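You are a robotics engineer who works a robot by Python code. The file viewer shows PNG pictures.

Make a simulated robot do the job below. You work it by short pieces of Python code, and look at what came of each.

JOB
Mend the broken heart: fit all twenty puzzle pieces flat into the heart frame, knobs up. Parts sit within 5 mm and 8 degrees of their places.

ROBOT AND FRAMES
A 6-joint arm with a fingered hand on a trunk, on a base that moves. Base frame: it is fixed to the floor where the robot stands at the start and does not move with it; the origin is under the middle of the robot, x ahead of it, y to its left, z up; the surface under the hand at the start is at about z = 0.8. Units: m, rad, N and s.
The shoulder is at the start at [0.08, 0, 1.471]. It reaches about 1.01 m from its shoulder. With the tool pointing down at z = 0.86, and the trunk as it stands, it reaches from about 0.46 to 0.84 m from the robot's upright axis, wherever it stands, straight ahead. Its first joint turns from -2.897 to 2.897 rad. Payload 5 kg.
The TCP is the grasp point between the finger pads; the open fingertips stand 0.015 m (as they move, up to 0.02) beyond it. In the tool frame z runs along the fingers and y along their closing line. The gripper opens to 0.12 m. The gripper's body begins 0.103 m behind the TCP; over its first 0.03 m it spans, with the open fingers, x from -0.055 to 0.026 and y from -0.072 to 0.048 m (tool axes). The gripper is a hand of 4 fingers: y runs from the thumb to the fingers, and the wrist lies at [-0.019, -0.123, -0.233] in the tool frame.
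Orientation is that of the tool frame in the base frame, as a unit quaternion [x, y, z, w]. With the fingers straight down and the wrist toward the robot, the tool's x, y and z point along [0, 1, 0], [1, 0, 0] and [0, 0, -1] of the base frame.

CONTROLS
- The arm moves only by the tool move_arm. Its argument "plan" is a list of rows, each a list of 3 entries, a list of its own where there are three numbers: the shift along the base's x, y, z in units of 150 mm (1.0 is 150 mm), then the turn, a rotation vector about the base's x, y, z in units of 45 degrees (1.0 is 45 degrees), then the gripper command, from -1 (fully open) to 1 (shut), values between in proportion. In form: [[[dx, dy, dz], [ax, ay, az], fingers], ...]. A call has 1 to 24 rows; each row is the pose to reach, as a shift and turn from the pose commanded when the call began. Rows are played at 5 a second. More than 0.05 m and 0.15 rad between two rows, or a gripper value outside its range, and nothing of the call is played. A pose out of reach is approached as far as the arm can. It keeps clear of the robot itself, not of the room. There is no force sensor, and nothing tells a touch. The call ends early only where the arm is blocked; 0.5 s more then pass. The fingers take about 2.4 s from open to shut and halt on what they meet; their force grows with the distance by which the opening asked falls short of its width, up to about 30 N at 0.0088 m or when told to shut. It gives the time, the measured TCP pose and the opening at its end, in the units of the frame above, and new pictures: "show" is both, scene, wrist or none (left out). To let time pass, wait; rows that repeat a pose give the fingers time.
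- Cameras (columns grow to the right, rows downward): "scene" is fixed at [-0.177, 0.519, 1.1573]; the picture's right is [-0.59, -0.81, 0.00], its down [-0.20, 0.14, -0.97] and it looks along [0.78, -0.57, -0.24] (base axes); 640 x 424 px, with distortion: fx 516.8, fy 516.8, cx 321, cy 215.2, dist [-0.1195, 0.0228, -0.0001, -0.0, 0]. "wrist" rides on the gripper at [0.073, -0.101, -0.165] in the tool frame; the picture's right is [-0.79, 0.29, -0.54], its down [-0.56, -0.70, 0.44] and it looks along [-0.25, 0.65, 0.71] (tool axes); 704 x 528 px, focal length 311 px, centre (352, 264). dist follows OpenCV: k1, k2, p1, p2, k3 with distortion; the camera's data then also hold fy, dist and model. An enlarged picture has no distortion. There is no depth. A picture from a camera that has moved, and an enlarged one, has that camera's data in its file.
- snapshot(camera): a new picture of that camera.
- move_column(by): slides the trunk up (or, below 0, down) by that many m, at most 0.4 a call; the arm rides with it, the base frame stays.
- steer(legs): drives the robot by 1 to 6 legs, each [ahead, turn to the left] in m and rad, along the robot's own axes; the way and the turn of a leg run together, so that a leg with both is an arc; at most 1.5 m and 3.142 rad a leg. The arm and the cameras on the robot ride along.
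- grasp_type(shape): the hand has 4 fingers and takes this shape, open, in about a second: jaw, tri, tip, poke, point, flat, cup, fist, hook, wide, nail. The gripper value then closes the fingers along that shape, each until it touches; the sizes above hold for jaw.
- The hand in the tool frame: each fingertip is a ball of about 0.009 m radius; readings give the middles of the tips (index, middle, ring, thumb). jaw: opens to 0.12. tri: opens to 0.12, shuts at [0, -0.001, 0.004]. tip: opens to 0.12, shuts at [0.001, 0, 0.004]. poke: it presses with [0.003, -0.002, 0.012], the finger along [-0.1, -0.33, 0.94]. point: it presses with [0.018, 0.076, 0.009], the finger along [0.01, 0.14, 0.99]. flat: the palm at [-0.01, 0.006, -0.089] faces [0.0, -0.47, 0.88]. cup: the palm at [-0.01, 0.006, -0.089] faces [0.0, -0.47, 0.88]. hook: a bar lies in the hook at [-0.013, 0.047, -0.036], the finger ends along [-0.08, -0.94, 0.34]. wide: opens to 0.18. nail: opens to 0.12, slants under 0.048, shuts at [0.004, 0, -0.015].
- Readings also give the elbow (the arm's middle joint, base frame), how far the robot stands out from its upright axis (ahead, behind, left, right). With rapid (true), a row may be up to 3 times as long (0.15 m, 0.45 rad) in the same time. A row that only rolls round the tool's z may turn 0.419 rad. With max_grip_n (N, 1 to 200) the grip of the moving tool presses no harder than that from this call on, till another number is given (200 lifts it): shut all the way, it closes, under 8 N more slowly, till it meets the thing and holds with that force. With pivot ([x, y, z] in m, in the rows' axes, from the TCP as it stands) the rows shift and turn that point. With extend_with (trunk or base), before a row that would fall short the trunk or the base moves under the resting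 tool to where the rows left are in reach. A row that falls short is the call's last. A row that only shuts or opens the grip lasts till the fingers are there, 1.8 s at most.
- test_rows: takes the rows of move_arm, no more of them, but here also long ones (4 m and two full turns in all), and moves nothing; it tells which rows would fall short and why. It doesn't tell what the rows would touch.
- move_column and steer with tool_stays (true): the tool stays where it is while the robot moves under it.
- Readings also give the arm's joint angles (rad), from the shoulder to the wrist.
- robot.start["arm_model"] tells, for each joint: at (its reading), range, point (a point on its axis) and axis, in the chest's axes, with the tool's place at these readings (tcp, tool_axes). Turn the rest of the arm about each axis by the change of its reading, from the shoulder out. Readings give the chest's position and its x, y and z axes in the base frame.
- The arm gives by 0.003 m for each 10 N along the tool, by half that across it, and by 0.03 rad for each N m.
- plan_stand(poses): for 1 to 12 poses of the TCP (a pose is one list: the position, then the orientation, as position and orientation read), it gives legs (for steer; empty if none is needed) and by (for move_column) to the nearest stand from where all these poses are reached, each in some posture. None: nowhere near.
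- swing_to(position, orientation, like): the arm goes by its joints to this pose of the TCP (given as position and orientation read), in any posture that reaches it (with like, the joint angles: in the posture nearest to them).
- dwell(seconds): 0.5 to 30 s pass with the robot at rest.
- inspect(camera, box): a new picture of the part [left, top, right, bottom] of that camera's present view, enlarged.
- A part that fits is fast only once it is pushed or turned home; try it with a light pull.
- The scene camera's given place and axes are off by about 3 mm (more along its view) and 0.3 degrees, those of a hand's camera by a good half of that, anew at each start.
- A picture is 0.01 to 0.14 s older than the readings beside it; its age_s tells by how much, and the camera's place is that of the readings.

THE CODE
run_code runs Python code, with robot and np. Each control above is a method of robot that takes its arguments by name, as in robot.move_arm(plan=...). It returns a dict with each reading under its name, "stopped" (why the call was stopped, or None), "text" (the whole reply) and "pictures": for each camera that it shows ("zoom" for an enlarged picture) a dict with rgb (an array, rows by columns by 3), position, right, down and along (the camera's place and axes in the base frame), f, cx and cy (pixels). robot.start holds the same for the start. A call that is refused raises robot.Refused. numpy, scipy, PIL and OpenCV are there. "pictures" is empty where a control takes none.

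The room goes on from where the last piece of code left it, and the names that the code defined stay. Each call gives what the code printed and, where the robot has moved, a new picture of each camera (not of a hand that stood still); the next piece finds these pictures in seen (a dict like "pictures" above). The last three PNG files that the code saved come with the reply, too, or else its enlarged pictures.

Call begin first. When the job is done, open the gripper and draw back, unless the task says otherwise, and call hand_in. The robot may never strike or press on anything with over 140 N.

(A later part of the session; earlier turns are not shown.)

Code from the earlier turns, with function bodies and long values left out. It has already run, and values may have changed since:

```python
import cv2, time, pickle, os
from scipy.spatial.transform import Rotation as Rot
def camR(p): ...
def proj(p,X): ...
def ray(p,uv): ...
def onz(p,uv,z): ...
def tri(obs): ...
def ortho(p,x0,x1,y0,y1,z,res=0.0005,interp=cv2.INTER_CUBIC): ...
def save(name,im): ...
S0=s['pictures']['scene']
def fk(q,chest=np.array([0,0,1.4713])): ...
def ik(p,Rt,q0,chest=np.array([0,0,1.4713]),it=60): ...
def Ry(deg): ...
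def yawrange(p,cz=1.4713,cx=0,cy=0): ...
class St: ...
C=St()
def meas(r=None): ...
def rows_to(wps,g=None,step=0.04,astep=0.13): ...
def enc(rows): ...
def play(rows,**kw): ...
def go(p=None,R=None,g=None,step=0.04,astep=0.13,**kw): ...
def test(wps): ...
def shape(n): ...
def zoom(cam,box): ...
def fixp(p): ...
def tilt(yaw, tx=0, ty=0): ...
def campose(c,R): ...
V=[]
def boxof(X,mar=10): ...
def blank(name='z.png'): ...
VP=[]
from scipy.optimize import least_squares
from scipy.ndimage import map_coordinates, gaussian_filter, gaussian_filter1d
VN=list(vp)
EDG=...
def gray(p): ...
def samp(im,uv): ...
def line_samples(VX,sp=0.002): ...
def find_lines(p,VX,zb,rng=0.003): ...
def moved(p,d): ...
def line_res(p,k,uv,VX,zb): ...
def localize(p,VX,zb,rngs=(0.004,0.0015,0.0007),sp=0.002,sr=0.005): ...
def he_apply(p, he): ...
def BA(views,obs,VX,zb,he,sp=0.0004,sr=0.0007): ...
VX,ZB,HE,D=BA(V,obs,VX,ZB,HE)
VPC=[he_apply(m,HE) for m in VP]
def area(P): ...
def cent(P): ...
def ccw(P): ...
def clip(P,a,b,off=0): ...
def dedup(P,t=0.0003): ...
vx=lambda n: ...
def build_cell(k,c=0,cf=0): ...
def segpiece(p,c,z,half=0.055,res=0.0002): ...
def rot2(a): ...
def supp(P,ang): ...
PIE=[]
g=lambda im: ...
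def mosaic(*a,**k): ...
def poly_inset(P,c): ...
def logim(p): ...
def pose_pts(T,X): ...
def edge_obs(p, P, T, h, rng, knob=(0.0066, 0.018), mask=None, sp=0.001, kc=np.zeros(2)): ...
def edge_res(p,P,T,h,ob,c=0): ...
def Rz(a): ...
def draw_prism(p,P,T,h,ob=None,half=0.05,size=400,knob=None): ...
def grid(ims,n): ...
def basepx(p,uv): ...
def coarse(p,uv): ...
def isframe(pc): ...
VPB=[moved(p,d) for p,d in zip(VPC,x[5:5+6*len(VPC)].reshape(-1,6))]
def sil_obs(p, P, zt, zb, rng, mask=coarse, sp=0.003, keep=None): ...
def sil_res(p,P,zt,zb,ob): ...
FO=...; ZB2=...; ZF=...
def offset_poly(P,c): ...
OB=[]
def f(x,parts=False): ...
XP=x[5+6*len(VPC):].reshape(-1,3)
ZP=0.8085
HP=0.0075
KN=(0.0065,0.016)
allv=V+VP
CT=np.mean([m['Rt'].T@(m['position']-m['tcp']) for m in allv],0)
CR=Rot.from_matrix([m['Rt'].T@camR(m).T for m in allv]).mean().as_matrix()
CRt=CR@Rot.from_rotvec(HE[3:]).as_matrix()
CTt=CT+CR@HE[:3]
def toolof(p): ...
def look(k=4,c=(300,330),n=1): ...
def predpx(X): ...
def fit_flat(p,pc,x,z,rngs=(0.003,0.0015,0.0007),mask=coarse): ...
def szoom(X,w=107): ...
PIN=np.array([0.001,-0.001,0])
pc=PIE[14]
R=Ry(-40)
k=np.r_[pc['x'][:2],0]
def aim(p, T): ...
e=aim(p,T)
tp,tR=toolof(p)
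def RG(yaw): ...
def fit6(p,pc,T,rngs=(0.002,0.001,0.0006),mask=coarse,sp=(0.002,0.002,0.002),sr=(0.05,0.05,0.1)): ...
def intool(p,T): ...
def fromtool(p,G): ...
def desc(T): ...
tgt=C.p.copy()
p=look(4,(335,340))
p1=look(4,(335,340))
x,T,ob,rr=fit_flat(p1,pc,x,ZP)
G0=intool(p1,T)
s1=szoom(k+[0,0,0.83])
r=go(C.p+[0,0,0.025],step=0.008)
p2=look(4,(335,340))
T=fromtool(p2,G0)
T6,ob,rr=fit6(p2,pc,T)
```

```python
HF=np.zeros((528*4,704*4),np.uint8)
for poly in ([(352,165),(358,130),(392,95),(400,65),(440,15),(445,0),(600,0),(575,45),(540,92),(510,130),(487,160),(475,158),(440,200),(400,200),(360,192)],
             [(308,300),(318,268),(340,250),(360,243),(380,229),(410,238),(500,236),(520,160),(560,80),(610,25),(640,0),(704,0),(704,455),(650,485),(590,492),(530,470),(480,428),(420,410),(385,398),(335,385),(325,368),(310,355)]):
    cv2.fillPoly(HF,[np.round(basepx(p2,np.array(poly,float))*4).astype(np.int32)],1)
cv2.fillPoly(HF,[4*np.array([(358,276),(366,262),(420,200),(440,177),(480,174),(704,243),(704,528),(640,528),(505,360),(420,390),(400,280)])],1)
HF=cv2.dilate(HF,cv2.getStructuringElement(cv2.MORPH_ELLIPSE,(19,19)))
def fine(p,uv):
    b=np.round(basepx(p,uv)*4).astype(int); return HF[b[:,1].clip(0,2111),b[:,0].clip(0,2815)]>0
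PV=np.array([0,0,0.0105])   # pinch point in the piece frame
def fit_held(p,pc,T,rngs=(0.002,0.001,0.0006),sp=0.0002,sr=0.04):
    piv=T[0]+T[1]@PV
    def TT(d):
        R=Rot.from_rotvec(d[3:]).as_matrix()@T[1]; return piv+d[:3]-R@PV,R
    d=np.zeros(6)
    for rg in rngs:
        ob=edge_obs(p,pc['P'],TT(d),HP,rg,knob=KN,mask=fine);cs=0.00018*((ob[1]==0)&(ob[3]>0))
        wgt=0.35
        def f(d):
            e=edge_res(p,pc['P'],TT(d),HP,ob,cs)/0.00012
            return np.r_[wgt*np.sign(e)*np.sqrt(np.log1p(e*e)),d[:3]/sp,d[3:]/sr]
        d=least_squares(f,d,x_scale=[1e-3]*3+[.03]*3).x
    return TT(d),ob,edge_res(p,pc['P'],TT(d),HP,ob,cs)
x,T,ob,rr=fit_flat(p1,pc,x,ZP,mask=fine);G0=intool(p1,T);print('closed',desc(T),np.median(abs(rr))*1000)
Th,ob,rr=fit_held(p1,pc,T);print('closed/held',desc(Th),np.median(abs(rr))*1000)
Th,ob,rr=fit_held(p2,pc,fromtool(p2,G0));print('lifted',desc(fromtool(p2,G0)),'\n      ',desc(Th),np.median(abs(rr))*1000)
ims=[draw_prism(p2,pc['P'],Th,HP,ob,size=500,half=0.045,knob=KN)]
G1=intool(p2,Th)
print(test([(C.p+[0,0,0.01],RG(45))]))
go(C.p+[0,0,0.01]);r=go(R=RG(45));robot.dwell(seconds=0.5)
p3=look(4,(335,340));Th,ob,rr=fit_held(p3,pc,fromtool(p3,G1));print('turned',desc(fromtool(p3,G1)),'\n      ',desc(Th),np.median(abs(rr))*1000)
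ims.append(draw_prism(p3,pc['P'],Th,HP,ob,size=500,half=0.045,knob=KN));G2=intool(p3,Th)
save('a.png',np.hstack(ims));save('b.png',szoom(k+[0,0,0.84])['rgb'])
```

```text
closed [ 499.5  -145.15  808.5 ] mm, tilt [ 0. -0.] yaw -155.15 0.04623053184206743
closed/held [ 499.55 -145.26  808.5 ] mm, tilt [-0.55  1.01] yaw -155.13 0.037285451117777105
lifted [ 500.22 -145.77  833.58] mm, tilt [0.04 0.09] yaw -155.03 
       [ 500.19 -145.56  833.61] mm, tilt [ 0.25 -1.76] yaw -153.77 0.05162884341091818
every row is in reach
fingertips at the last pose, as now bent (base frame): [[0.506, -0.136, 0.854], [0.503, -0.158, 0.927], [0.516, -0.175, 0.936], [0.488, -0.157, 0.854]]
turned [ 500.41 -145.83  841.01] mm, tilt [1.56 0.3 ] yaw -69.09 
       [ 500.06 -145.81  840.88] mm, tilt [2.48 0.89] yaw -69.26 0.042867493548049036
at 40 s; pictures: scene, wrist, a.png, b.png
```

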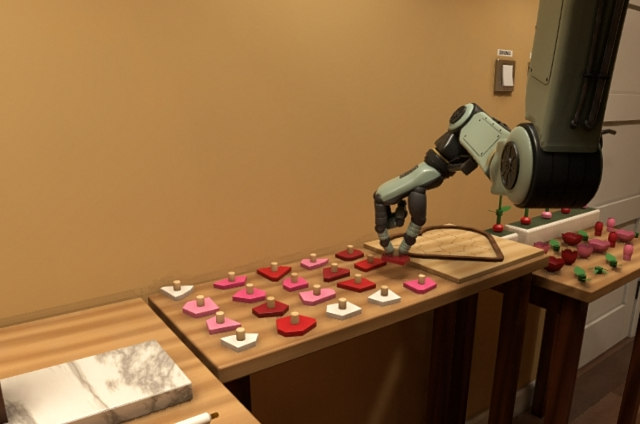

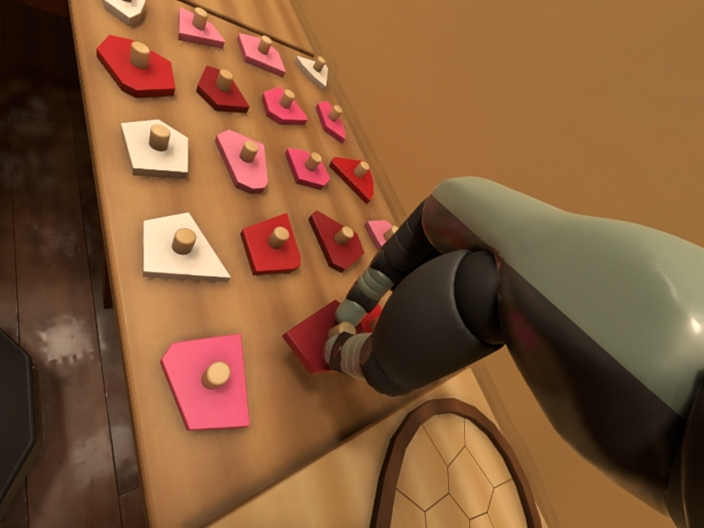

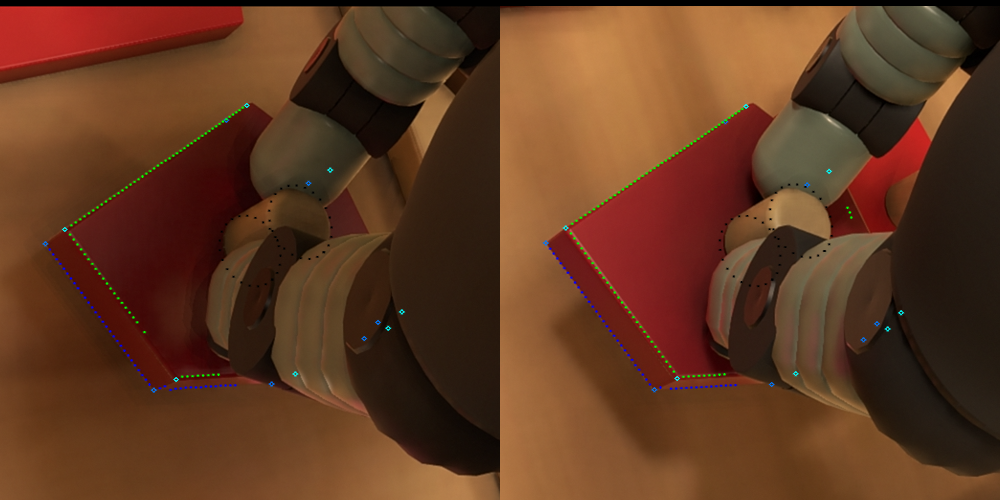

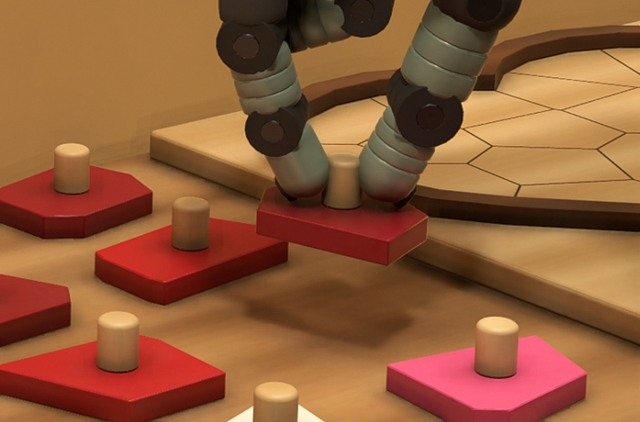

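```python
r=go([C.p[0],C.p[1],0.8262],step=0.008);robot.dwell(seconds=0.5)
p4=look(4,(335,340));Tp=fromtool(p4,G2);Th,ob,rr=fit_held(p4,pc,Tp);print('3mm up',desc(Tp),'\n      ',desc(Th),np.median(abs(rr))*1000)
r=go([C.p[0],C.p[1],0.8228],step=0.002);robot.dwell(seconds=0.5)
p4=look(4,(335,340));Tp=fromtool(p4,G2);Th,ob,rr=fit_held(p4,pc,Tp);print('down',desc(Tp),'\n      ',desc(Th),np.median(abs(rr))*1000)
yawof=lambda T:np.arctan2(T[1][1,0],T[1][0,0])
x,T,ob,rr=fit_flat(p4,pc,np.r_[Th[0][:2],yawof(Th)],ZP,mask=fine);print('flat',desc(T),np.median(abs(rr))*1000,toolof(p4)[0])
s1=szoom(k+[0,0,0.82])
r=go(g=0.6);print(r['clock'],r['width'],r['fingertips']);robot.dwell(seconds=0.5)
p5=look(4,(335,340));x,T,ob,rr=fit_flat(p5,pc,x,ZP,mask=coarse);print('open',desc(T),np.median(abs(rr))*1000,toolof(p5)[0])
pc['x']=x
save('a.png',np.hstack([p4['rgb'],p5['rgb']]));save('b.png',np.hstack([s1['rgb'],szoom(k+[0,0,0.82])['rgb']]))
```

```text
3mm up [ 501.29 -146.03  809.86] mm, tilt [2.5  0.83] yaw -69.26 
       [ 501.25 -146.04  809.8 ] mm, tilt [2.69 1.12] yaw -69.27 0.04483912209205176
down [ 500.84 -146.58  807.93] mm, tilt [2.45 0.96] yaw -69.19 
       [ 500.83 -146.53  807.95] mm, tilt [2.81 1.39] yaw -69.52 0.03998083393496663
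flat [ 500.96 -146.54  808.5 ] mm, tilt [ 0. -0.] yaw -69.63 0.055823195318029095 [ 0.5011 -0.1479  0.8248]
44.1 0.0284 [[0.0018, 0.021, 0.0043], [-0.0107, -0.0055, -0.0558], [-0.0328, -0.0084, -0.0668], [0.0002, -0.0234, 0.0033]]
open [ 500.31 -145.33  808.5 ] mm, tilt [ 0. -0.] yaw -69.39 0.02800037559273831 [ 0.5001 -0.1469  0.8235]
at 45 s; pictures: scene, wrist, a.png, b.png
```

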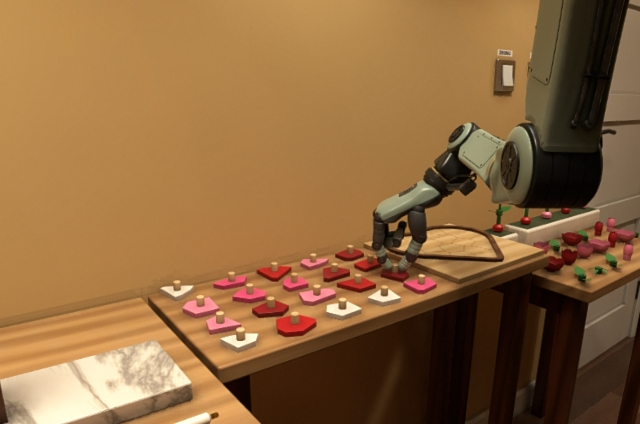

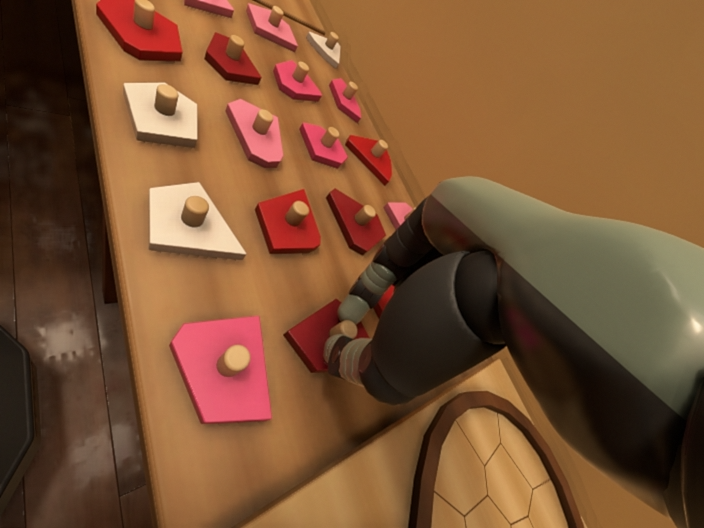

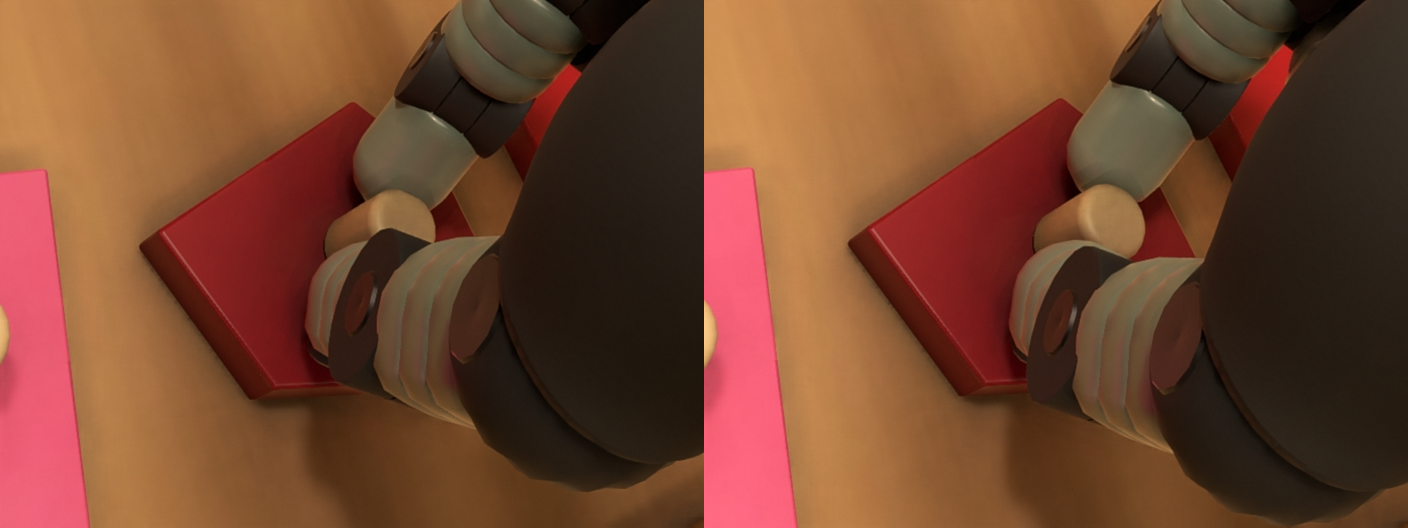

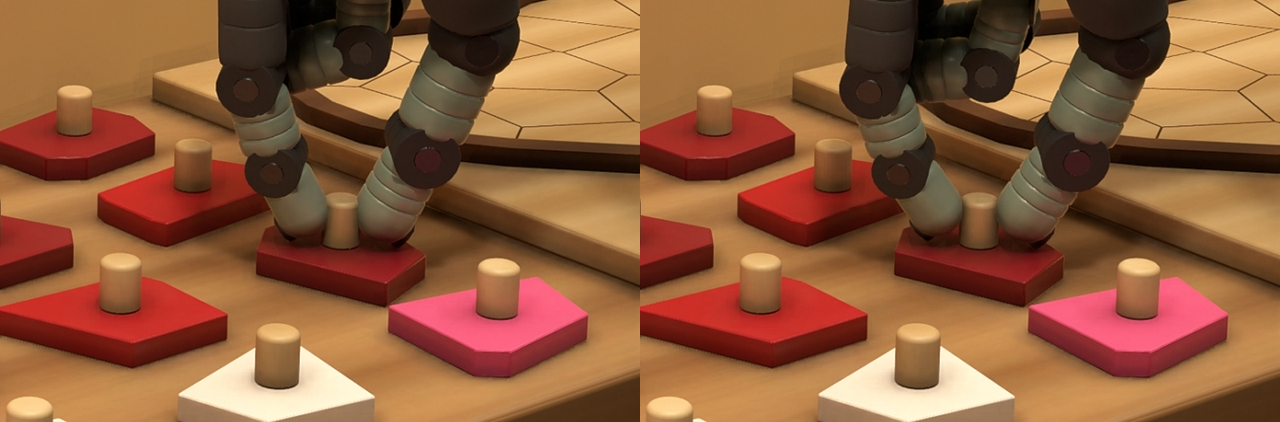

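```python
r=robot.dwell(seconds=1.0);print(r['text'])
p6=look(4,(335,340));x,T,ob,rr=fit_flat(p6,pc,x,ZP,mask=coarse);print('open',desc(T),np.median(abs(rr))*1000,toolof(p6)[0])
save('a.png',np.hstack([p5['rgb'],p6['rgb']]));save('b.png',szoom(k+[0,0,0.82],60)['rgb'])
```

```text
clock: 45.6
position: [0.4995, -0.1462, 0.8247]
orientation: [0.384, 0.923, 0.013, 0.009]
width: 0.02
shape: tip
fingertips: [[0.0013, 0.0197, 0.005], [-0.0117, -0.0039, -0.0558], [-0.0328, -0.0082, -0.066], [0.0002, -0.0192, 0.0026]]
joint angles: [0.637, 0.105, 0.0, 1.531, 0.67, -1.524, -1.415]
elbow: [0.1443, -0.0493, 1.0694]
trunk travel left (down, up): [-0.75, 0.09]
robot x, y, heading: [0.0024, -0.0028, -0.001]
stands out: [0.566, 0.296, 0.338, 0.338]
chest position: [-0.0005, -0.0007, 1.4704]
chest axes: [[1.0, 0.0001, 0.0001], [-0.0001, 1.0, -0.0002], [-0.0001, 0.0002, 1.0]]
open [ 500.59 -146.66  808.5 ] mm, tilt [ 0. -0.] yaw -69.19 0.0614306519261074 [ 0.5005 -0.1477  0.8241]
at 46 s; pictures: scene, wrist, a.png, b.png
```

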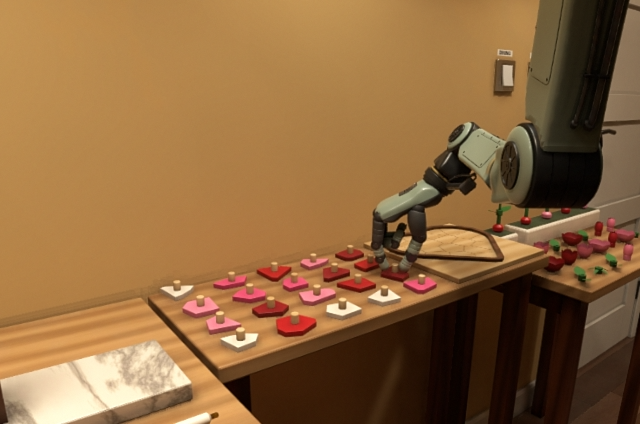

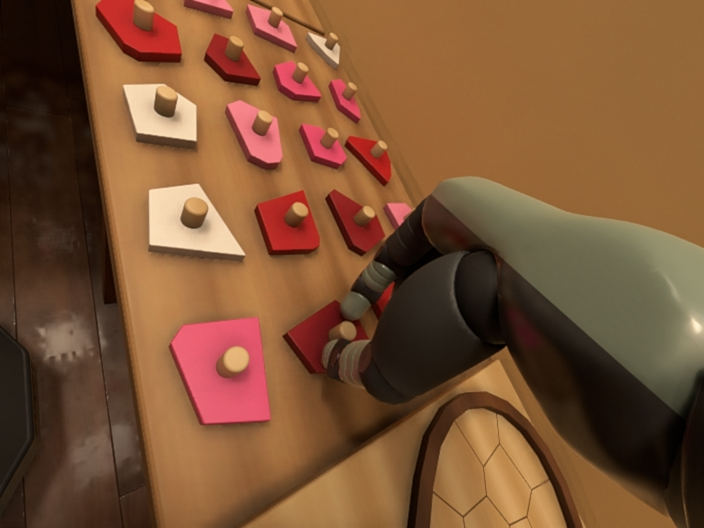

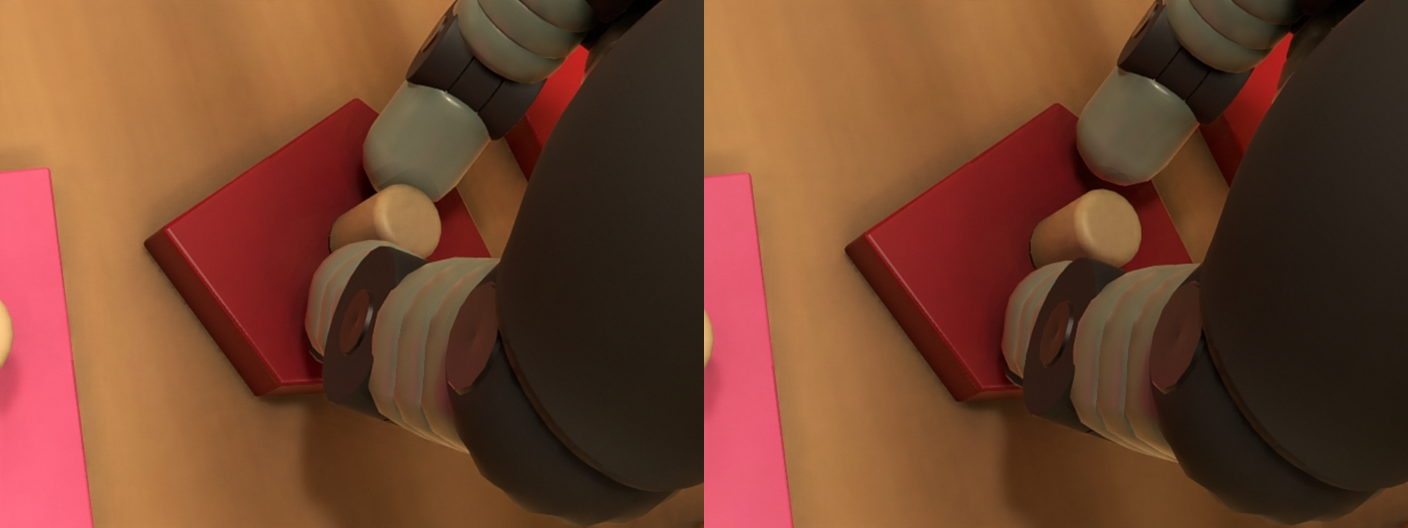

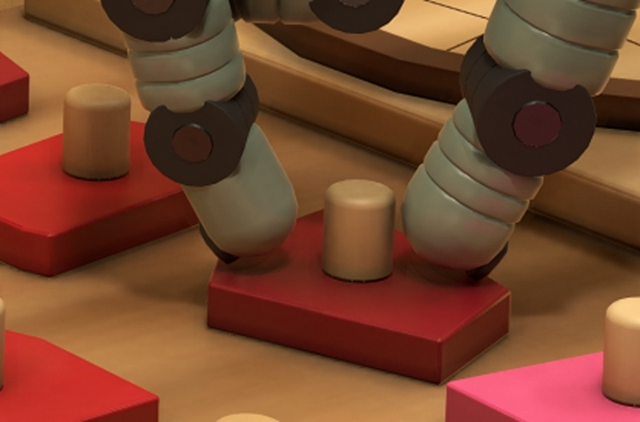

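```python
r=go(C.p+[0,0,0.04],step=0.01);print(r['width'],r['fingertips'])
p=look(4,predpx(k+[0,0,ZP]));x,T,ob,rr=fit_flat(p,pc,x,ZP);print('after lift',desc(T));pc['x']=x
go([0.52,-0.2,0.89],RG(0))
r=go([0.56,-0.37,0.85],RG(-20))
PIN=np.array([0.001,0.001,0])
def loc_now(tag=''):
    p=look(2,(270,350))
    q,d,kk,uv,rr=localize(p,VX,ZB,rngs=(0.003,0.0006))
    tp,tR=toolof(q);tr,_=toolof(p)
    print(tag,'t=%.1f'%C.last['clock'],'true-cmd',((tp-C.p)*1000).round(2),np.degrees(Rot.from_matrix(tR@C.R.T).as_rotvec()).round(2),'cam-cmd',((tr-C.p)*1000).round(2),'read-cmd',((meas()[0]-C.p)*1000).round(1),len(kk),C.last['width'])
    return q
def dwell(t=0.5): C.last=robot.dwell(seconds=t);return C.last
loc_now('arrive')
for i in range(6):
    dwell(0.5);loc_now('dwell')
dwell(3);loc_now('dwell3')
for dv in ([.5,0,0],[.5,0,0],[-.5,0,0],[-.5,0,0],[0,.5,0],[0,.5,0],[0,-.5,0],[0,-.5,0],[0,0,-2],[0,0,-2],[0,0,-2]):
    go(C.p+np.array(dv)/1000);loc_now(str(dv))
blank()
```

```text
0.021 [[0.0003, 0.021, 0.0052], [-0.0117, -0.0045, -0.0557], [-0.0328, -0.0078, -0.0647], [0.0002, -0.0229, 0.0046]]
after lift [ 500.45 -144.85  808.5 ] mm, tilt [ 0. -0.] yaw -69.19
arrive t=50.3 true-cmd [ 0.92 -0.41  1.12] [ 0.34  0.15 -0.12] cam-cmd [ 0.19 -0.44  1.01] read-cmd [-0.4  1.4  2.6] 414 0.021
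dwell t=50.8 true-cmd [0.62 0.25 1.11] [-0.    0.06 -0.11] cam-cmd [-0.1   0.74  1.87] read-cmd [-0.5  1.5  2.4] 414 0.021
dwell t=51.3 true-cmd [0.56 0.38 1.23] [-0.03  0.05 -0.1 ] cam-cmd [-0.16  0.88  1.93] read-cmd [-0.5  1.6  2.5] 414 0.021
dwell t=51.8 true-cmd [0.52 0.47 1.3 ] [-0.04  0.04 -0.1 ] cam-cmd [-0.16  0.98  2.03] read-cmd [-0.6  1.6  2.5] 414 0.021
dwell t=52.3 true-cmd [0.52 0.47 1.38] [-0.03  0.04 -0.1 ] cam-cmd [-0.15  0.97  2.04] read-cmd [-0.5  1.6  2.6] 414 0.021
dwell t=52.8 true-cmd [0.5  0.49 1.4 ] [-0.04  0.04 -0.1 ] cam-cmd [-0.15  0.97  2.04] read-cmd [-0.6  1.6  2.6] 414 0.021
dwell t=53.3 true-cmd [0.5 0.5 1.4] [-0.04  0.04 -0.1 ] cam-cmd [-0.15  0.97  2.04] read-cmd [-0.6  1.7  2.6] 414 0.021
dwell3 t=56.3 true-cmd [0.49 0.51 1.38] [-0.03  0.04 -0.1 ] cam-cmd [-0.15  0.97  2.04] read-cmd [-0.6  1.7  2.6] 415 0.021
[0.5, 0, 0] t=56.6 true-cmd [-0.01  0.51  1.39] [-0.03  0.04 -0.1 ] cam-cmd [-0.65  0.97  2.04] read-cmd [-1.1  1.7  2.6] 415 0.021
[0.5, 0, 0] t=57.0 true-cmd [-0.48  0.45  0.18] [-0.03  0.05 -0.1 ] cam-cmd [-0.1   1.01  0.59] read-cmd [-1.1  0.1  0.6] 412 0.021
[-0.5, 0, 0] t=57.3 true-cmd [0.07 0.38 0.32] [-0.03  0.04 -0.1 ] cam-cmd [0.43 0.99 0.71] read-cmd [-0.6  0.   0.7] 413 0.021
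[-0.5, 0, 0] t=57.6 true-cmd [0.58 0.4  0.3 ] [-0.03  0.04 -0.1 ] cam-cmd [1.03 0.99 0.71] read-cmd [-0.1  0.   0.7] 412 0.021
[0, 0.5, 0] t=58.1 true-cmd [-0.34  0.57 -0.05] [-0.02  0.06 -0.1 ] cam-cmd [-0.7   1.11 -0.09] read-cmd [-1.1 -0.7  1.2] 414 0.021
[0, 0.5, 0] t=58.7 true-cmd [-0.25 -0.14 -1.08] [-0.03  0.03 -0.1 ] cam-cmd [ 0.27 -0.61 -0.01] read-cmd [-0.8  1.1 -0.8] 414 0.021
[0, -0.5, 0] t=59.0 true-cmd [-0.21  0.32 -1.04] [-0.03  0.03 -0.1 ] cam-cmd [ 0.39 -0.21  0.1 ] read-cmd [-0.8  1.6 -0.7] 414 0.021
[0, -0.5, 0] t=59.6 true-cmd [ 0.4   0.27 -0.58] [-0.02  0.05 -0.1 ] cam-cmd [ 1.25 -0.4  -0.26] read-cmd [-0.5 -0.1 -1.2] 414 0.021
[0, 0, -2] t=60.1 true-cmd [-0.52  0.84 -0.74] [-0.04  0.02 -0.1 ] cam-cmd [-1.44  1.61  0.26] read-cmd [-0.4  1.5 -0.9] 415 0.021
[0, 0, -2] t=60.8 true-cmd [-1.44  1.36 -0.1 ] [-0.03  0.04 -0.11] cam-cmd [-2.24  0.55 -0.7 ] read-cmd [-1.3  1.4  0.4] 408 0.021
[0, 0, -2] t=61.2 true-cmd [-0.55  0.53 -0.52] [-0.01  0.07 -0.09] cam-cmd [-0.99  0.64 -1.48] read-cmd [-1.1  0.9  0.6] 409 0.021
at 61 s; pictures: scene, wrist, z.png
```

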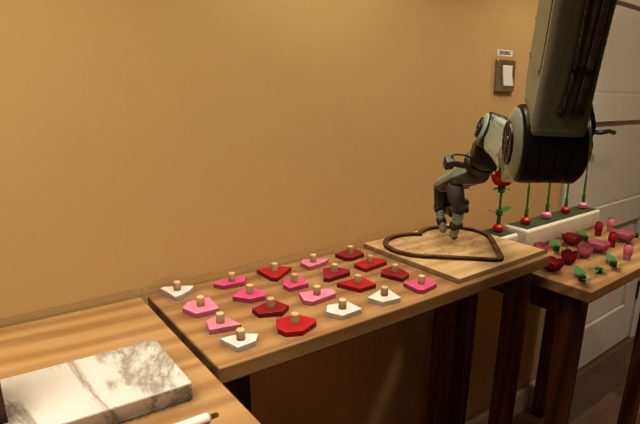

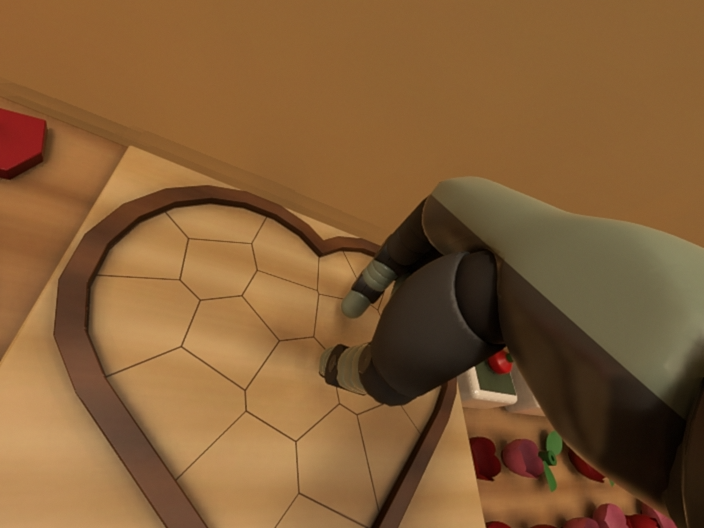

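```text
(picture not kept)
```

```python
go([0.56,-0.37,0.86])
def loc_now(tag=''):
    p=look(2,(270,350))
    q,d,kk,uv,rr=localize(p,VX,ZB,rngs=(0.004,0.0006))
    tp,tR=toolof(q);r=C.last
    print(tag,'t=%.1f'%r['clock'],'true-cmd',((tp-C.p)*1000).round(2),np.degrees(Rot.from_matrix(tR@C.R.T).as_rotvec()).round(2),'read-true',((meas()[0]-tp)*1000).round(1),r['chest position'],r['joint angles'])
    return q
def hold(n=1,**kw): return play([(C.p,C.R,C.g)]*n,**kw)
loc_now('arrive')
for n in (1,1,1,3,3,3,10,10):
    hold(n);loc_now('hold%d'%n)
def column(by):
    r=robot.move_column(by=float(by));C.last=r;C.p=C.p+[0,0,by];return r
for by in (-0.005,-0.005,0.01,-0.002,-0.008,0.01):
    column(by);loc_now('col %g'%by)
hold(1);loc_now('hold1')
blank()
```

```text
arrive t=61.8 true-cmd [-1.72  0.58  0.17] [-0.07 -0.   -0.1 ] read-true [-1.6 -0.8  0.1] [-0.0005, -0.0009, 1.4704] [0.777, 0.271, 0.0, 1.414, 0.302, -1.068, -0.489]
hold1 t=62.1 true-cmd [-1.6   0.02 -0.25] [-0.03  0.04 -0.1 ] read-true [-1.5 -0.6  0.2] [-0.0001, -0.0012, 1.4704] [0.778, 0.272, 0.0, 1.412, 0.302, -1.068, -0.489]
hold1 t=62.4 true-cmd [-1.74  0.13 -0.11] [-0.03  0.03 -0.1 ] read-true [-1.5 -0.6  0.2] [-0.0002, -0.0011, 1.4704] [0.778, 0.272, 0.0, 1.412, 0.302, -1.068, -0.489]
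hold1 t=62.7 true-cmd [-1.66  0.05 -0.14] [-0.03  0.04 -0.1 ] read-true [-1.4 -0.6  0.2] [-0.0003, -0.0011, 1.4704] [0.778, 0.272, 0.0, 1.412, 0.302, -1.068, -0.489]
hold3 t=63.4 true-cmd [-1.68  0.09 -0.13] [-0.03  0.03 -0.1 ] read-true [-1.4 -0.7  0.2] [-0.0003, -0.0011, 1.4704] [0.778, 0.272, 0.0, 1.412, 0.302, -1.068, -0.489]
hold3 t=64.1 true-cmd [-1.68  0.08 -0.14] [-0.03  0.03 -0.1 ] read-true [-1.4 -0.7  0.2] [-0.0002, -0.0011, 1.4704] [0.778, 0.272, 0.0, 1.412, 0.302, -1.068, -0.489]
hold3 t=64.8 true-cmd [-1.68  0.08 -0.15] [-0.03  0.03 -0.1 ] read-true [-1.4 -0.7  0.3] [-0.0002, -0.0011, 1.4704] [0.778, 0.272, 0.0, 1.412, 0.302, -1.068, -0.489]
hold10 t=66.9 true-cmd [-1.68  0.08 -0.14] [-0.02  0.03 -0.1 ] read-true [-1.4 -0.7  0.2] [-0.0002, -0.0011, 1.4704] [0.778, 0.272, 0.0, 1.412, 0.302, -1.068, -0.489]
hold10 t=69.0 true-cmd [-1.68  0.09 -0.15] [-0.02  0.03 -0.1 ] read-true [-1.4 -0.7  0.2] [-0.0002, -0.0011, 1.4704] [0.778, 0.272, 0.0, 1.412, 0.302, -1.068, -0.489]
col -0.005 t=69.6 true-cmd [-1.59 -0.1  -0.06] [-0.03  0.04 -0.11] read-true [-0.2 -0.   0.4] [0.0002, -0.0006, 1.4676] [0.778, 0.272, 0.0, 1.407, 0.302, -1.063, -0.49]
col -0.005 t=70.3 true-cmd [-1.6  -0.17 -0.02] [-0.03  0.05 -0.1 ] read-true [-1.1 -0.4  0.8] [0.0004, -0.0, 1.4607] [0.778, 0.272, 0.0, 1.412, 0.302, -1.068, -0.489]
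col 0.01 t=71.1 true-cmd [-1.85 -0.12 -0.04] [-0.04  0.04 -0.1 ] read-true [-0.7 -0.6  0.2] [0.0006, 0.0003, 1.4695] [0.778, 0.272, 0.0, 1.417, 0.3, -1.073, -0.489]
col -0.002 t=71.8 true-cmd [-1.44 -0.47  0.15] [-0.05  0.03 -0.1 ] read-true [-0.8  1.4  0.7] [0.001, 0.0001, 1.4694] [0.778, 0.272, 0.0, 1.412, 0.302, -1.068, -0.49]
col -0.008 t=72.6 true-cmd [-1.33  0.16  0.51] [-0.03  0.05 -0.09] read-true [-0.8 -0.5  0.9] [0.001, -0.0011, 1.4607] [0.777, 0.272, 0.0, 1.414, 0.3, -1.07, -0.489]
col 0.01 t=73.3 true-cmd [-1.68  0.13 -0.08] [-0.03  0.04 -0.1 ] read-true [-1.3 -0.5  0.6] [-0.0004, -0.0005, 1.4702] [0.778, 0.272, 0.0, 1.414, 0.3, -1.07, -0.489]
hold1 t=73.6 true-cmd [-1.34  0.01 -0.26] [-0.02  0.06 -0.1 ] read-true [-1.5 -0.5  0.7] [-0.0, -0.0007, 1.4701] [0.778, 0.272, 0.0, 1.414, 0.3, -1.07, -0.489]
at 74 s; pictures: scene, wrist, z.png
```

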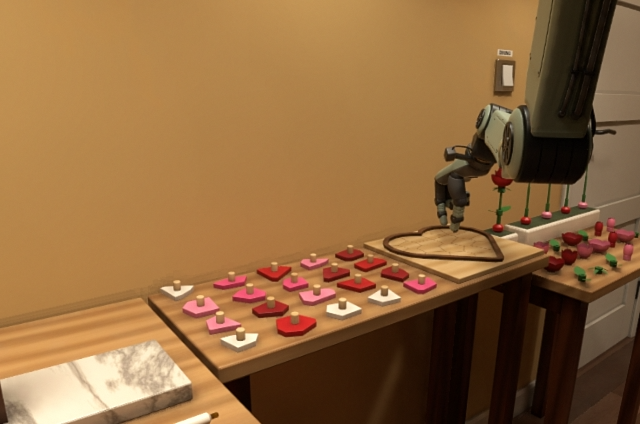

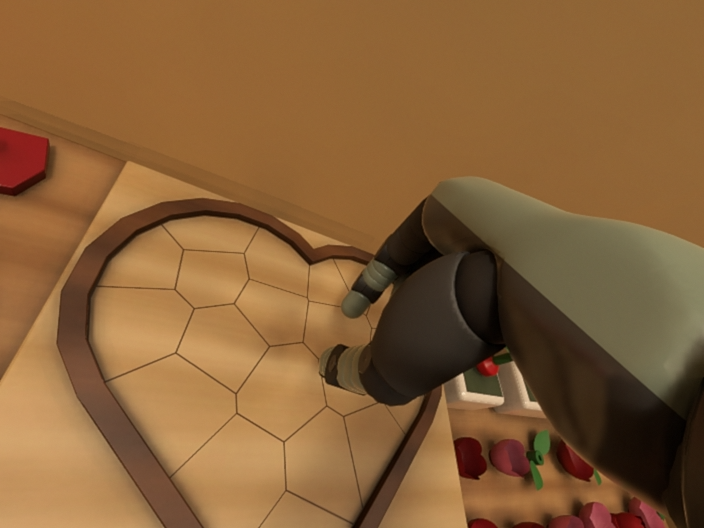

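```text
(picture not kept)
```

```python
dwell(1);loc_now('rest')
for g in (0.9,0.6,0.9,0.65):
    r=go(g=g);print(r['width'],r['fingertips'][0],r['fingertips'][3]);loc_now('g%g'%g)
    for i in range(2):
        r=dwell(0.5);print(r['width'],r['fingertips'][0],r['fingertips'][3]);loc_now('  dwell')
go([0.53,-0.40,0.97],RG(-20),g=0.6);dwell(1)
def scene_tile(box):
    p=fixp(zoom('scene',box));gray(p);logim(p);return p
ST=[scene_tile(b) for b in ([360,212,467,283],[440,212,547,283],[400,225,507,296])]
nomask=lambda p,uv:np.zeros(len(uv),bool)
def calib_scene(d,rg):
    ob=[(find_lines(moved(p,d),VX,ZB,rg),sil_obs(moved(p,d),FO,ZF,ZB2,rg,mask=nomask)) for p in ST]
    print([(len(a[0]),len(b[0])) for a,b in ob])
    return ob
save('a.png',np.hstack([ST[0]['rgb'],ST[1]['rgb']]))
print(proj(ST[0],[[*vx(n),ZB] for n in 'adhjw']),proj(ST[1],[[*vx(n),ZB] for n in 'jwrs']))
```

```text
rest t=74.6 true-cmd [-1.4  -0.02 -0.04] [-0.02  0.04 -0.1 ] read-true [-1.4 -0.6  0.6] [-0.0001, -0.0007, 1.4701] [0.778, 0.272, 0.0, 1.414, 0.3, -1.07, -0.489]
0.0079 [0.0034, 0.0064, 0.0029] [-0.0005, -0.0088, 0.0017]
g0.9 t=75.7 true-cmd [-1.43  0.01 -0.01] [-0.03  0.04 -0.1 ] read-true [-1.4 -0.5  0.6] [-0.0001, -0.0006, 1.4701] [0.778, 0.272, 0.0, 1.414, 0.3, -1.07, -0.489]
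0.0047 [0.0022, 0.0114, 0.0051] [0.0003, -0.0128, 0.0035]
  dwell t=76.2 true-cmd [-1.44 -0.01 -0.05] [-0.02  0.04 -0.1 ] read-true [-1.4 -0.5  0.6] [-0.0001, -0.0006, 1.4701] [0.778, 0.272, 0.0, 1.414, 0.3, -1.07, -0.489]
0.0055 [0.0022, 0.0114, 0.0051] [-0.0001, -0.0141, 0.0032]
  dwell t=76.7 true-cmd [-1.42  0.   -0.02] [-0.03  0.04 -0.1 ] read-true [-1.4 -0.5  0.6] [-0.0001, -0.0006, 1.4701] [0.778, 0.272, 0.0, 1.414, 0.3, -1.07, -0.489]
0.0234 [0.001, 0.021, 0.0049] [0.0001, -0.0221, 0.0031]
g0.6 t=77.6 true-cmd [-1.43  0.02 -0.02] [-0.03  0.04 -0.1 ] read-true [-1.4 -0.5  0.6] [-0.0001, -0.0006, 1.4701] [0.778, 0.272, 0.0, 1.414, 0.3, -1.07, -0.489]
0.0234 [0.001, 0.021, 0.0049] [0.0001, -0.0221, 0.0031]
  dwell t=78.1 true-cmd [-1.42  0.01 -0.01] [-0.03  0.04 -0.1 ] read-true [-1.4 -0.5  0.6] [-0.0001, -0.0006, 1.4701] [0.778, 0.272, 0.0, 1.414, 0.3, -1.07, -0.489]
0.0234 [0.001, 0.021, 0.0049] [0.0001, -0.0221, 0.0031]
  dwell t=78.6 true-cmd [-1.44  0.01 -0.02] [-0.02  0.04 -0.1 ] read-true [-1.4 -0.5  0.6] [-0.0001, -0.0006, 1.4701] [0.778, 0.272, 0.0, 1.414, 0.3, -1.07, -0.489]
0.0066 [0.002, 0.0116, 0.0053] [-0.0002, -0.0129, 0.0029]
g0.9 t=79.9 true-cmd [-1.43  0.02 -0.01] [-0.03  0.04 -0.1 ] read-true [-1.4 -0.5  0.6] [-0.0001, -0.0006, 1.4701] [0.778, 0.272, 0.0, 1.414, 0.3, -1.07, -0.489]
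0.0066 [0.002, 0.0116, 0.0053] [-0.0002, -0.0129, 0.0029]
  dwell t=80.4 true-cmd [-1.43  0.01 -0.03] [-0.03  0.04 -0.1 ] read-true [-1.4 -0.5  0.6] [-0.0001, -0.0006, 1.4701] [0.778, 0.272, 0.0, 1.414, 0.3, -1.07, -0.489]
0.0066 [0.002, 0.0116, 0.0053] [-0.0002, -0.0129, 0.0029]
  dwell t=80.9 true-cmd [-1.42  0.01 -0.02] [-0.03  0.04 -0.1 ] read-true [-1.4 -0.5  0.6] [-0.0001, -0.0006, 1.4701] [0.778, 0.272, 0.0, 1.414, 0.3, -1.07, -0.489]
0.0202 [0.001, 0.0188, 0.0054] [0.0001, -0.0199, 0.0036]
g0.65 t=81.7 true-cmd [-1.43  0.02 -0.02] [-0.02  0.04 -0.1 ] read-true [-1.4 -0.5  0.6] [-0.0001, -0.0006, 1.4701] [0.778, 0.272, 0.0, 1.414, 0.3, -1.07, -0.489]
0.0204 [0.001, 0.0188, 0.0054] [0.0001, -0.0199, 0.0036]
  dwell t=82.2 true-cmd [-1.42  0.01 -0.02] [-0.03  0.04 -0.1 ] read-true [-1.4 -0.5  0.6] [-0.0001, -0.0006, 1.4701] [0.778, 0.272, 0.0, 1.414, 0.3, -1.07, -0.489]
0.0204 [0.001, 0.0188, 0.0054] [0.0001, -0.0199, 0.0036]
  dwell t=82.7 true-cmd [-1.43  0.   -0.02] [-0.03  0.04 -0.1 ] read-true [-1.4 -0.5  0.6] [-0.0001, -0.0006, 1.4701] [0.778, 0.272, 0.0, 1.414, 0.3, -1.07, -0.489]
[[208.4096 190.9302]
 [342.8041 191.6336]
 [483.1107 223.9247]
 [476.0908 177.8338]
 [660.3893 238.6848]] [[  0.7401 176.0936]
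 [179.9059 235.2499]
 [158.1678 189.4446]
 [189.9348 165.2863]]
at 85 s; pictures: scene, wrist, a.png
```

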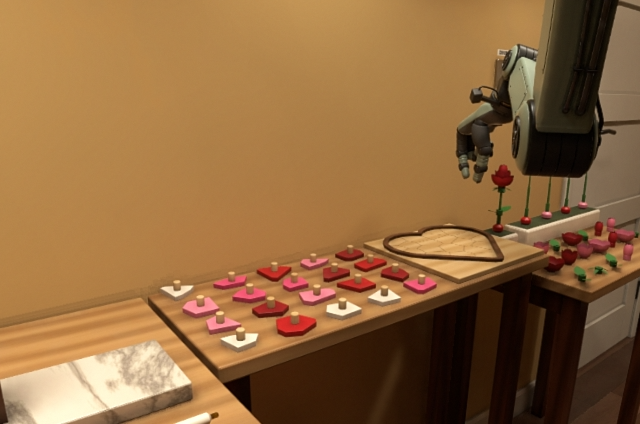

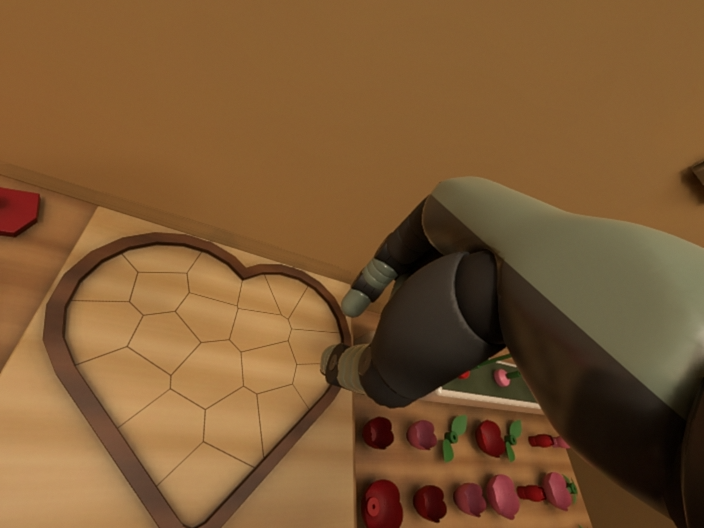

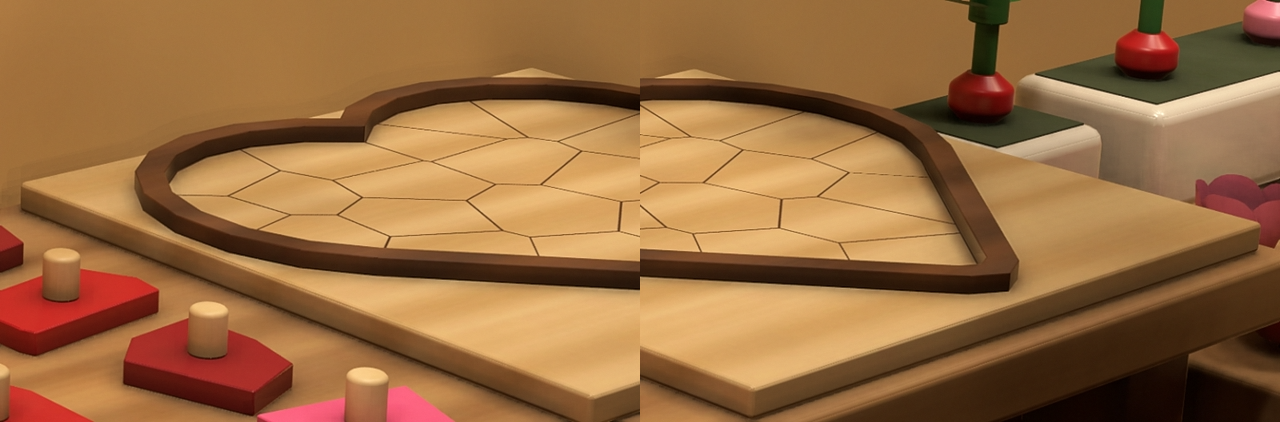

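```python
lib=r'''
def unit(v): return v/np.linalg.norm(v,axis=-1,keepdims=True)
def fim(p):
    if 'fl' not in p: p['fl']=p['rgb'].astype(np.float32)
    return p['fl']
def cat(F,keys=None):
    F=[f for f in F if f is not None and len(f['A'])]
    if not F: return None
    return {k:np.concatenate([f[k] for f in F]) for k in F[0]}
def sel(f,ok): return {k:v[ok] for k,v in f.items()}
def mkfeat(a,b,out,rho,mode,w,eid,kind,sp,m0):
    L=np.linalg.norm(b-a);n=int((L-2*m0)/sp)+1
    if L<2*m0: return None
    d=(b-a)/L;t=L/2+(np.arange(n)-(n-1)/2)*sp;o=np.ones(n)
    return dict(A=a+d*t[:,None],d=np.tile(d,(n,1)),out=np.tile(out,(n,1)),rho=o*rho,mode=o*mode,w=o*w,eid=(o*eid).astype(int),kind=(o*kind).astype(int))
def fm(f,o,rays=None):
    r=unit(f['A']-o) if rays is None else rays
    m=unit(np.cross(r,f['d']));return m*np.sign((m*f['out']).sum(1))[:,None]
def detect(p,f,T,rng):
    # f in the frame T; modes: 0 colour step, 1 gets darker outward, 2 gets lighter outward, 3 dark line
    if f is None or len(f['A'])==0: return None
    o=(p['position']-T[0])@T[1];m=fm(f,o);X=f['A']+m*f['rho'][:,None]
    u0=proj(p,pose_pts(T,X));t=unit(proj(p,pose_pts(T,X+f['d']*1e-4))-u0);du=(proj(p,pose_pts(T,X+m*1e-4))-u0)/1e-4
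    n=np.c_[t[:,1],-t[:,0]];sc=(du*n).sum(1);n=n*np.sign(sc)[:,None];ppm=np.median(abs(sc))
    R=max(rng*ppm,1.5);K=int(R*4);pad=16;off=np.arange(-K-pad,K+pad+1)*0.25;im=fim(p);prof=0
    ok=(u0[:,0]>R+6)&(u0[:,1]>R+6)&(u0[:,0]<im.shape[1]-R-7)&(u0[:,1]<im.shape[0]-R-7)
    for al in (-2,-1,0,1,2):
        uv=(u0[:,None]+n[:,None]*off[None,:,None]+t[:,None]*al).astype(np.float32)
        prof=prof+cv2.remap(im,uv[...,0],uv[...,1],cv2.INTER_LINEAR)/5
    ps=gaussian_filter1d(prof,2.5,axis=1);gr=gaussian_filter1d(prof,2.5,axis=1,order=1)*4
    base=gaussian_filter1d(prof,14,axis=1)+15
    rel=gr/base;ch=rel-rel.mean(-1,keepdims=True);lum=gr@np.array([.5,.35,.15])/(base@np.array([.5,.35,.15]))
    md=f['mode'][:,None]
    L=ps@np.array([.5,.35,.15]);side=np.minimum(np.roll(L,14,1),np.roll(L,-14,1));rid=(side-L)/(side+10)*0.5
    s=np.where(md==0,np.linalg.norm(ch,axis=-1)*1.5+np.linalg.norm(rel,axis=-1)*0.2,np.where(md==1,-lum,np.where(md==2,lum,rid)))
    s2=s*np.exp(-0.5*(off/(R*0.9))**2);pk=(s>=np.roll(s,1,1))&(s>=np.roll(s,-1,1));s2[~pk]=0;s2[:,:pad]=0;s2[:,-pad:]=0
    i=s2.argmax(1).clip(1,len(off)-2);ar=np.arange(len(i));y0,y1,y2=s[ar,i-1],s[ar,i],s[ar,i+1]
    e=off[i]+np.clip(0.5*(y0-y2)/np.minimum(y0-2*y1+y2,-1e-9),-1,1)*0.25
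    ok&=(s2[ar,i]>0)&(y1>np.where(f['mode']==3,0.04,0.03))
    g=dict(f);g['uv']=u0+n*e[:,None];g['s']=y1
    return sel(g,ok)
def fres(p,f,T):
    if f is None or len(f['A'])==0: return np.zeros(0)
    o=(p['position']-T[0])@T[1];m=fm(f,o,ray(p,f['uv'])@T[1])
    return ((o-f['A'])*m).sum(1)-f['rho']
def rob(e): return np.sign(e)*np.sqrt(np.log1p(e*e))
I3=(np.zeros(3),np.eye(3));EZ=np.array([0,0,1.])
def piece_feats(P,o,sp=0.001,interior=0.3,vertical=0.5):
    rho,H=PM['rho'],PM['H'];F=[];N=len(P)
    E=np.roll(P,-1,0)-P;Nn=unit(np.c_[E[:,1],-E[:,0]]);fac=((o[:2]-P)*Nn).sum(1)/max(o[2],1e-3)
    for i in range(N):
        n=np.r_[Nn[i],0];a=np.r_[P[i],0]-n*rho;b=np.r_[P[(i+1)%N],0]-n*rho
        if fac[i]<0.02: F.append(mkfeat(a-EZ*rho,b-EZ*rho,n+EZ*0.5,rho,0,1,i,0,sp,0.0015))
        else:
            if fac[i]>0.1: F.append(mkfeat(a-EZ*(H-rho),b-EZ*(H-rho),n-EZ*0.5,rho,0,1,i,1,sp,0.0015))
            if fac[i]>0.15 and interior:
                q=(n+EZ)*0.7071*rho-EZ*rho;F.append(mkfeat(a+q,b+q,n-EZ*0.5,PM['bias'],1,interior,i,2,sp,0.0015))
        if vertical and (fac[i]>0)!=(fac[i-1]>0) and np.hypot(o[0],o[1])>2*o[2]:
            bs=unit(Nn[i]+Nn[i-1]);v=np.r_[P[i]-bs*rho/max(bs@Nn[i],0.6),0]
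            F.append(mkfeat(v,v-EZ*H,np.r_[bs,0],rho,0,vertical,i,3,sp,0.0015))
    f=cat(F);X=f['A'];ok=np.ones(len(X),bool)
    for zz in np.linspace(0,KN[1],9):
        Y=X+(o-X)*((zz-X[:,2])/(o[2]-X[:,2]))[:,None];ok&=np.linalg.norm(Y[:,:2],axis=1)>KN[0]+0.0013
    return sel(f,ok)
def frame_feats(o,sp=0.003):
    F=[]
    for i,(a,b) in enumerate(zip(FO,np.roll(FO,-1,0))):
        d=unit(b-a);n=np.array([d[1],-d[0],0]);fac=(o[:2]-a)@n[:2]
        z=ZB2 if fac>0 else ZF
        F.append(mkfeat(np.r_[a,z],np.r_[b,z],n+EZ*(-.5 if fac>0 else .5),0,2,1,i,4,sp,0.004))
    return cat(F)
def line_feats(sp=0.002):
    F=[]
    for k,(i,j) in enumerate(EDG):
        a,b=VX[i],VX[j];d=unit(b-a)
        if VN[i].isupper(): a=a+d*0.003
        F.append(mkfeat(np.r_[a,ZB],np.r_[b,ZB],np.array([d[1],-d[0],0]),0,3,1,k,5,sp,0.002))
    return cat(F)
def drawf(p,fs,c=None,half=None,size=None):
    im=p['rgb'].copy()
    for f,T in fs:
        if f is None: continue
        r=fres(p,f,T)
        for u,e in zip(f['uv'],r): cv2.circle(im,(int(u[0]*16),int(u[1]*16)),18,(0,255,0) if abs(e)<0.00015 else ((255,255,0) if abs(e)<0.0003 else (0,80,255)),-1,cv2.LINE_AA,4)
    return im
'''
open('lib1.py','w').write(lib);exec(lib)
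PM=dict(rho=0.0005,H=0.008,bias=0.0)
# scene camera
d=np.zeros(6);LF=line_feats()
for rg in (0.003,0.0015,0.0007,0.0006):
    ob=[detect(moved(p,d),cat([LF,frame_feats(p['position'])]),I3,rg) for p in ST]
    so=least_squares(lambda d:np.concatenate([rob(fres(moved(p,d),f,I3)/0.0001)*0.4 for p,f in zip(ST,ob)]+[d[:3]/0.004,d[3:]/0.005]),d,x_scale=1e-3);d=so.x
DS=d;print('scene',DS*1000)
for p,f in zip(ST,ob):
    r=fres(moved(p,d),f,I3);print([(kk,(f['kind']==kk).sum(),np.median(r[f['kind']==kk]*1000).round(3),np.median(abs(r[f['kind']==kk])*1000).round(3)) for kk in (4,5)])
save('a.png',np.hstack([drawf(moved(p,d),[(f,I3)]) for p,f in zip(ST[:2],ob)]))
# rounded-edge model from the survey
OB2=[]
for vi,pi,_ in OB:
    p=VPB[vi];pc=PIE[pi];x=XP[pi].copy();TT=lambda x:(np.array([x[0],x[1],ZP]),Rz(x[2]))
    for rg in (0.0015,0.0006):
        T=TT(x);f=detect(p,piece_feats(pc['P'],(p['position']-T[0])@T[1],sp=0.002),T,rg)
        x=least_squares(lambda x:rob(fres(p,f,TT(x))/0.00015)*f['w'],x,x_scale=[1e-3,1e-3,.03]).x
    OB2.append((vi,pi,f))
def adj(f,pc,x):
    g=dict(f);c=np.where(pc['isf'][f['eid']],x[3],x[2]);n=unit(f['out']*[1,1,0]);k=f['kind'][:,None];dr=x[4]
    dz=np.where(k==0,-dr,np.where(k==1,dr-x[1],-0.293*dr));dn=np.where(k==2,-0.293*dr,-dr)
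    g['A']=f['A']-n*c[:,None]+n*dn+EZ*dz;g['rho']=f['rho']+np.where(f['kind']==2,x[5],dr);return g
nv=len(VPC)
def ff(x,parts=False):
    Dv=x[6:6+6*nv].reshape(-1,6);X=x[6+6*nv:].reshape(-1,3);ps=[moved(p,d) for p,d in zip(VPC,Dv)]
    out=[fres(ps[vi],adj(f,PIE[pi],x),(np.array([X[pi,0],X[pi,1],x[0]]),Rz(X[pi,2]))) for vi,pi,f in OB2]
    if parts: return out
    return np.concatenate([rob(e/0.00015)*o[2]['w']*0.5 for e,o in zip(out,OB2)]+[(Dv[:,:3]/0.0007).ravel(),(Dv[:,3:]/0.0007).ravel(),[x[1]/0.0003]])
x=least_squares(ff,np.r_[ZP,np.zeros(5+6*nv),XP.ravel()],x_scale='jac',max_nfev=30).x
print('zp,dH,dc,dcf,drho,bias',x[:6]*1000)
rs=np.concatenate(ff(x,True));kk=np.concatenate([o[2]['kind'] for o in OB2])
print([(k_,np.median(rs[kk==k_]*1000).round(3),np.median(abs(rs[kk==k_])*1000).round(3)) for k_ in (0,1,2)])
```

```text
scene [ 0.802   2.0692  3.1812 -2.0593  3.7322  5.8763]
[(4, np.int64(136), np.float64(0.038), np.float64(0.048)), (5, np.int64(446), np.float64(-0.009), np.float64(0.046))]
[(4, np.int64(122), np.float64(0.037), np.float64(0.04)), (5, np.int64(321), np.float64(0.009), np.float64(0.033))]
[(4, np.int64(160), np.float64(0.023), np.float64(0.048)), (5, np.int64(560), np.float64(-0.003), np.float64(0.028))]
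zp,dH,dc,dcf,drho,bias [809.4708   0.1089   0.0027  -0.0494   0.0194   0.0136]
[(0, np.float64(0.001), np.float64(0.04)), (1, np.float64(0.002), np.float64(0.035)), (2, np.float64(0.007), np.float64(0.101))]
at 85 s; pictures: a.png
```

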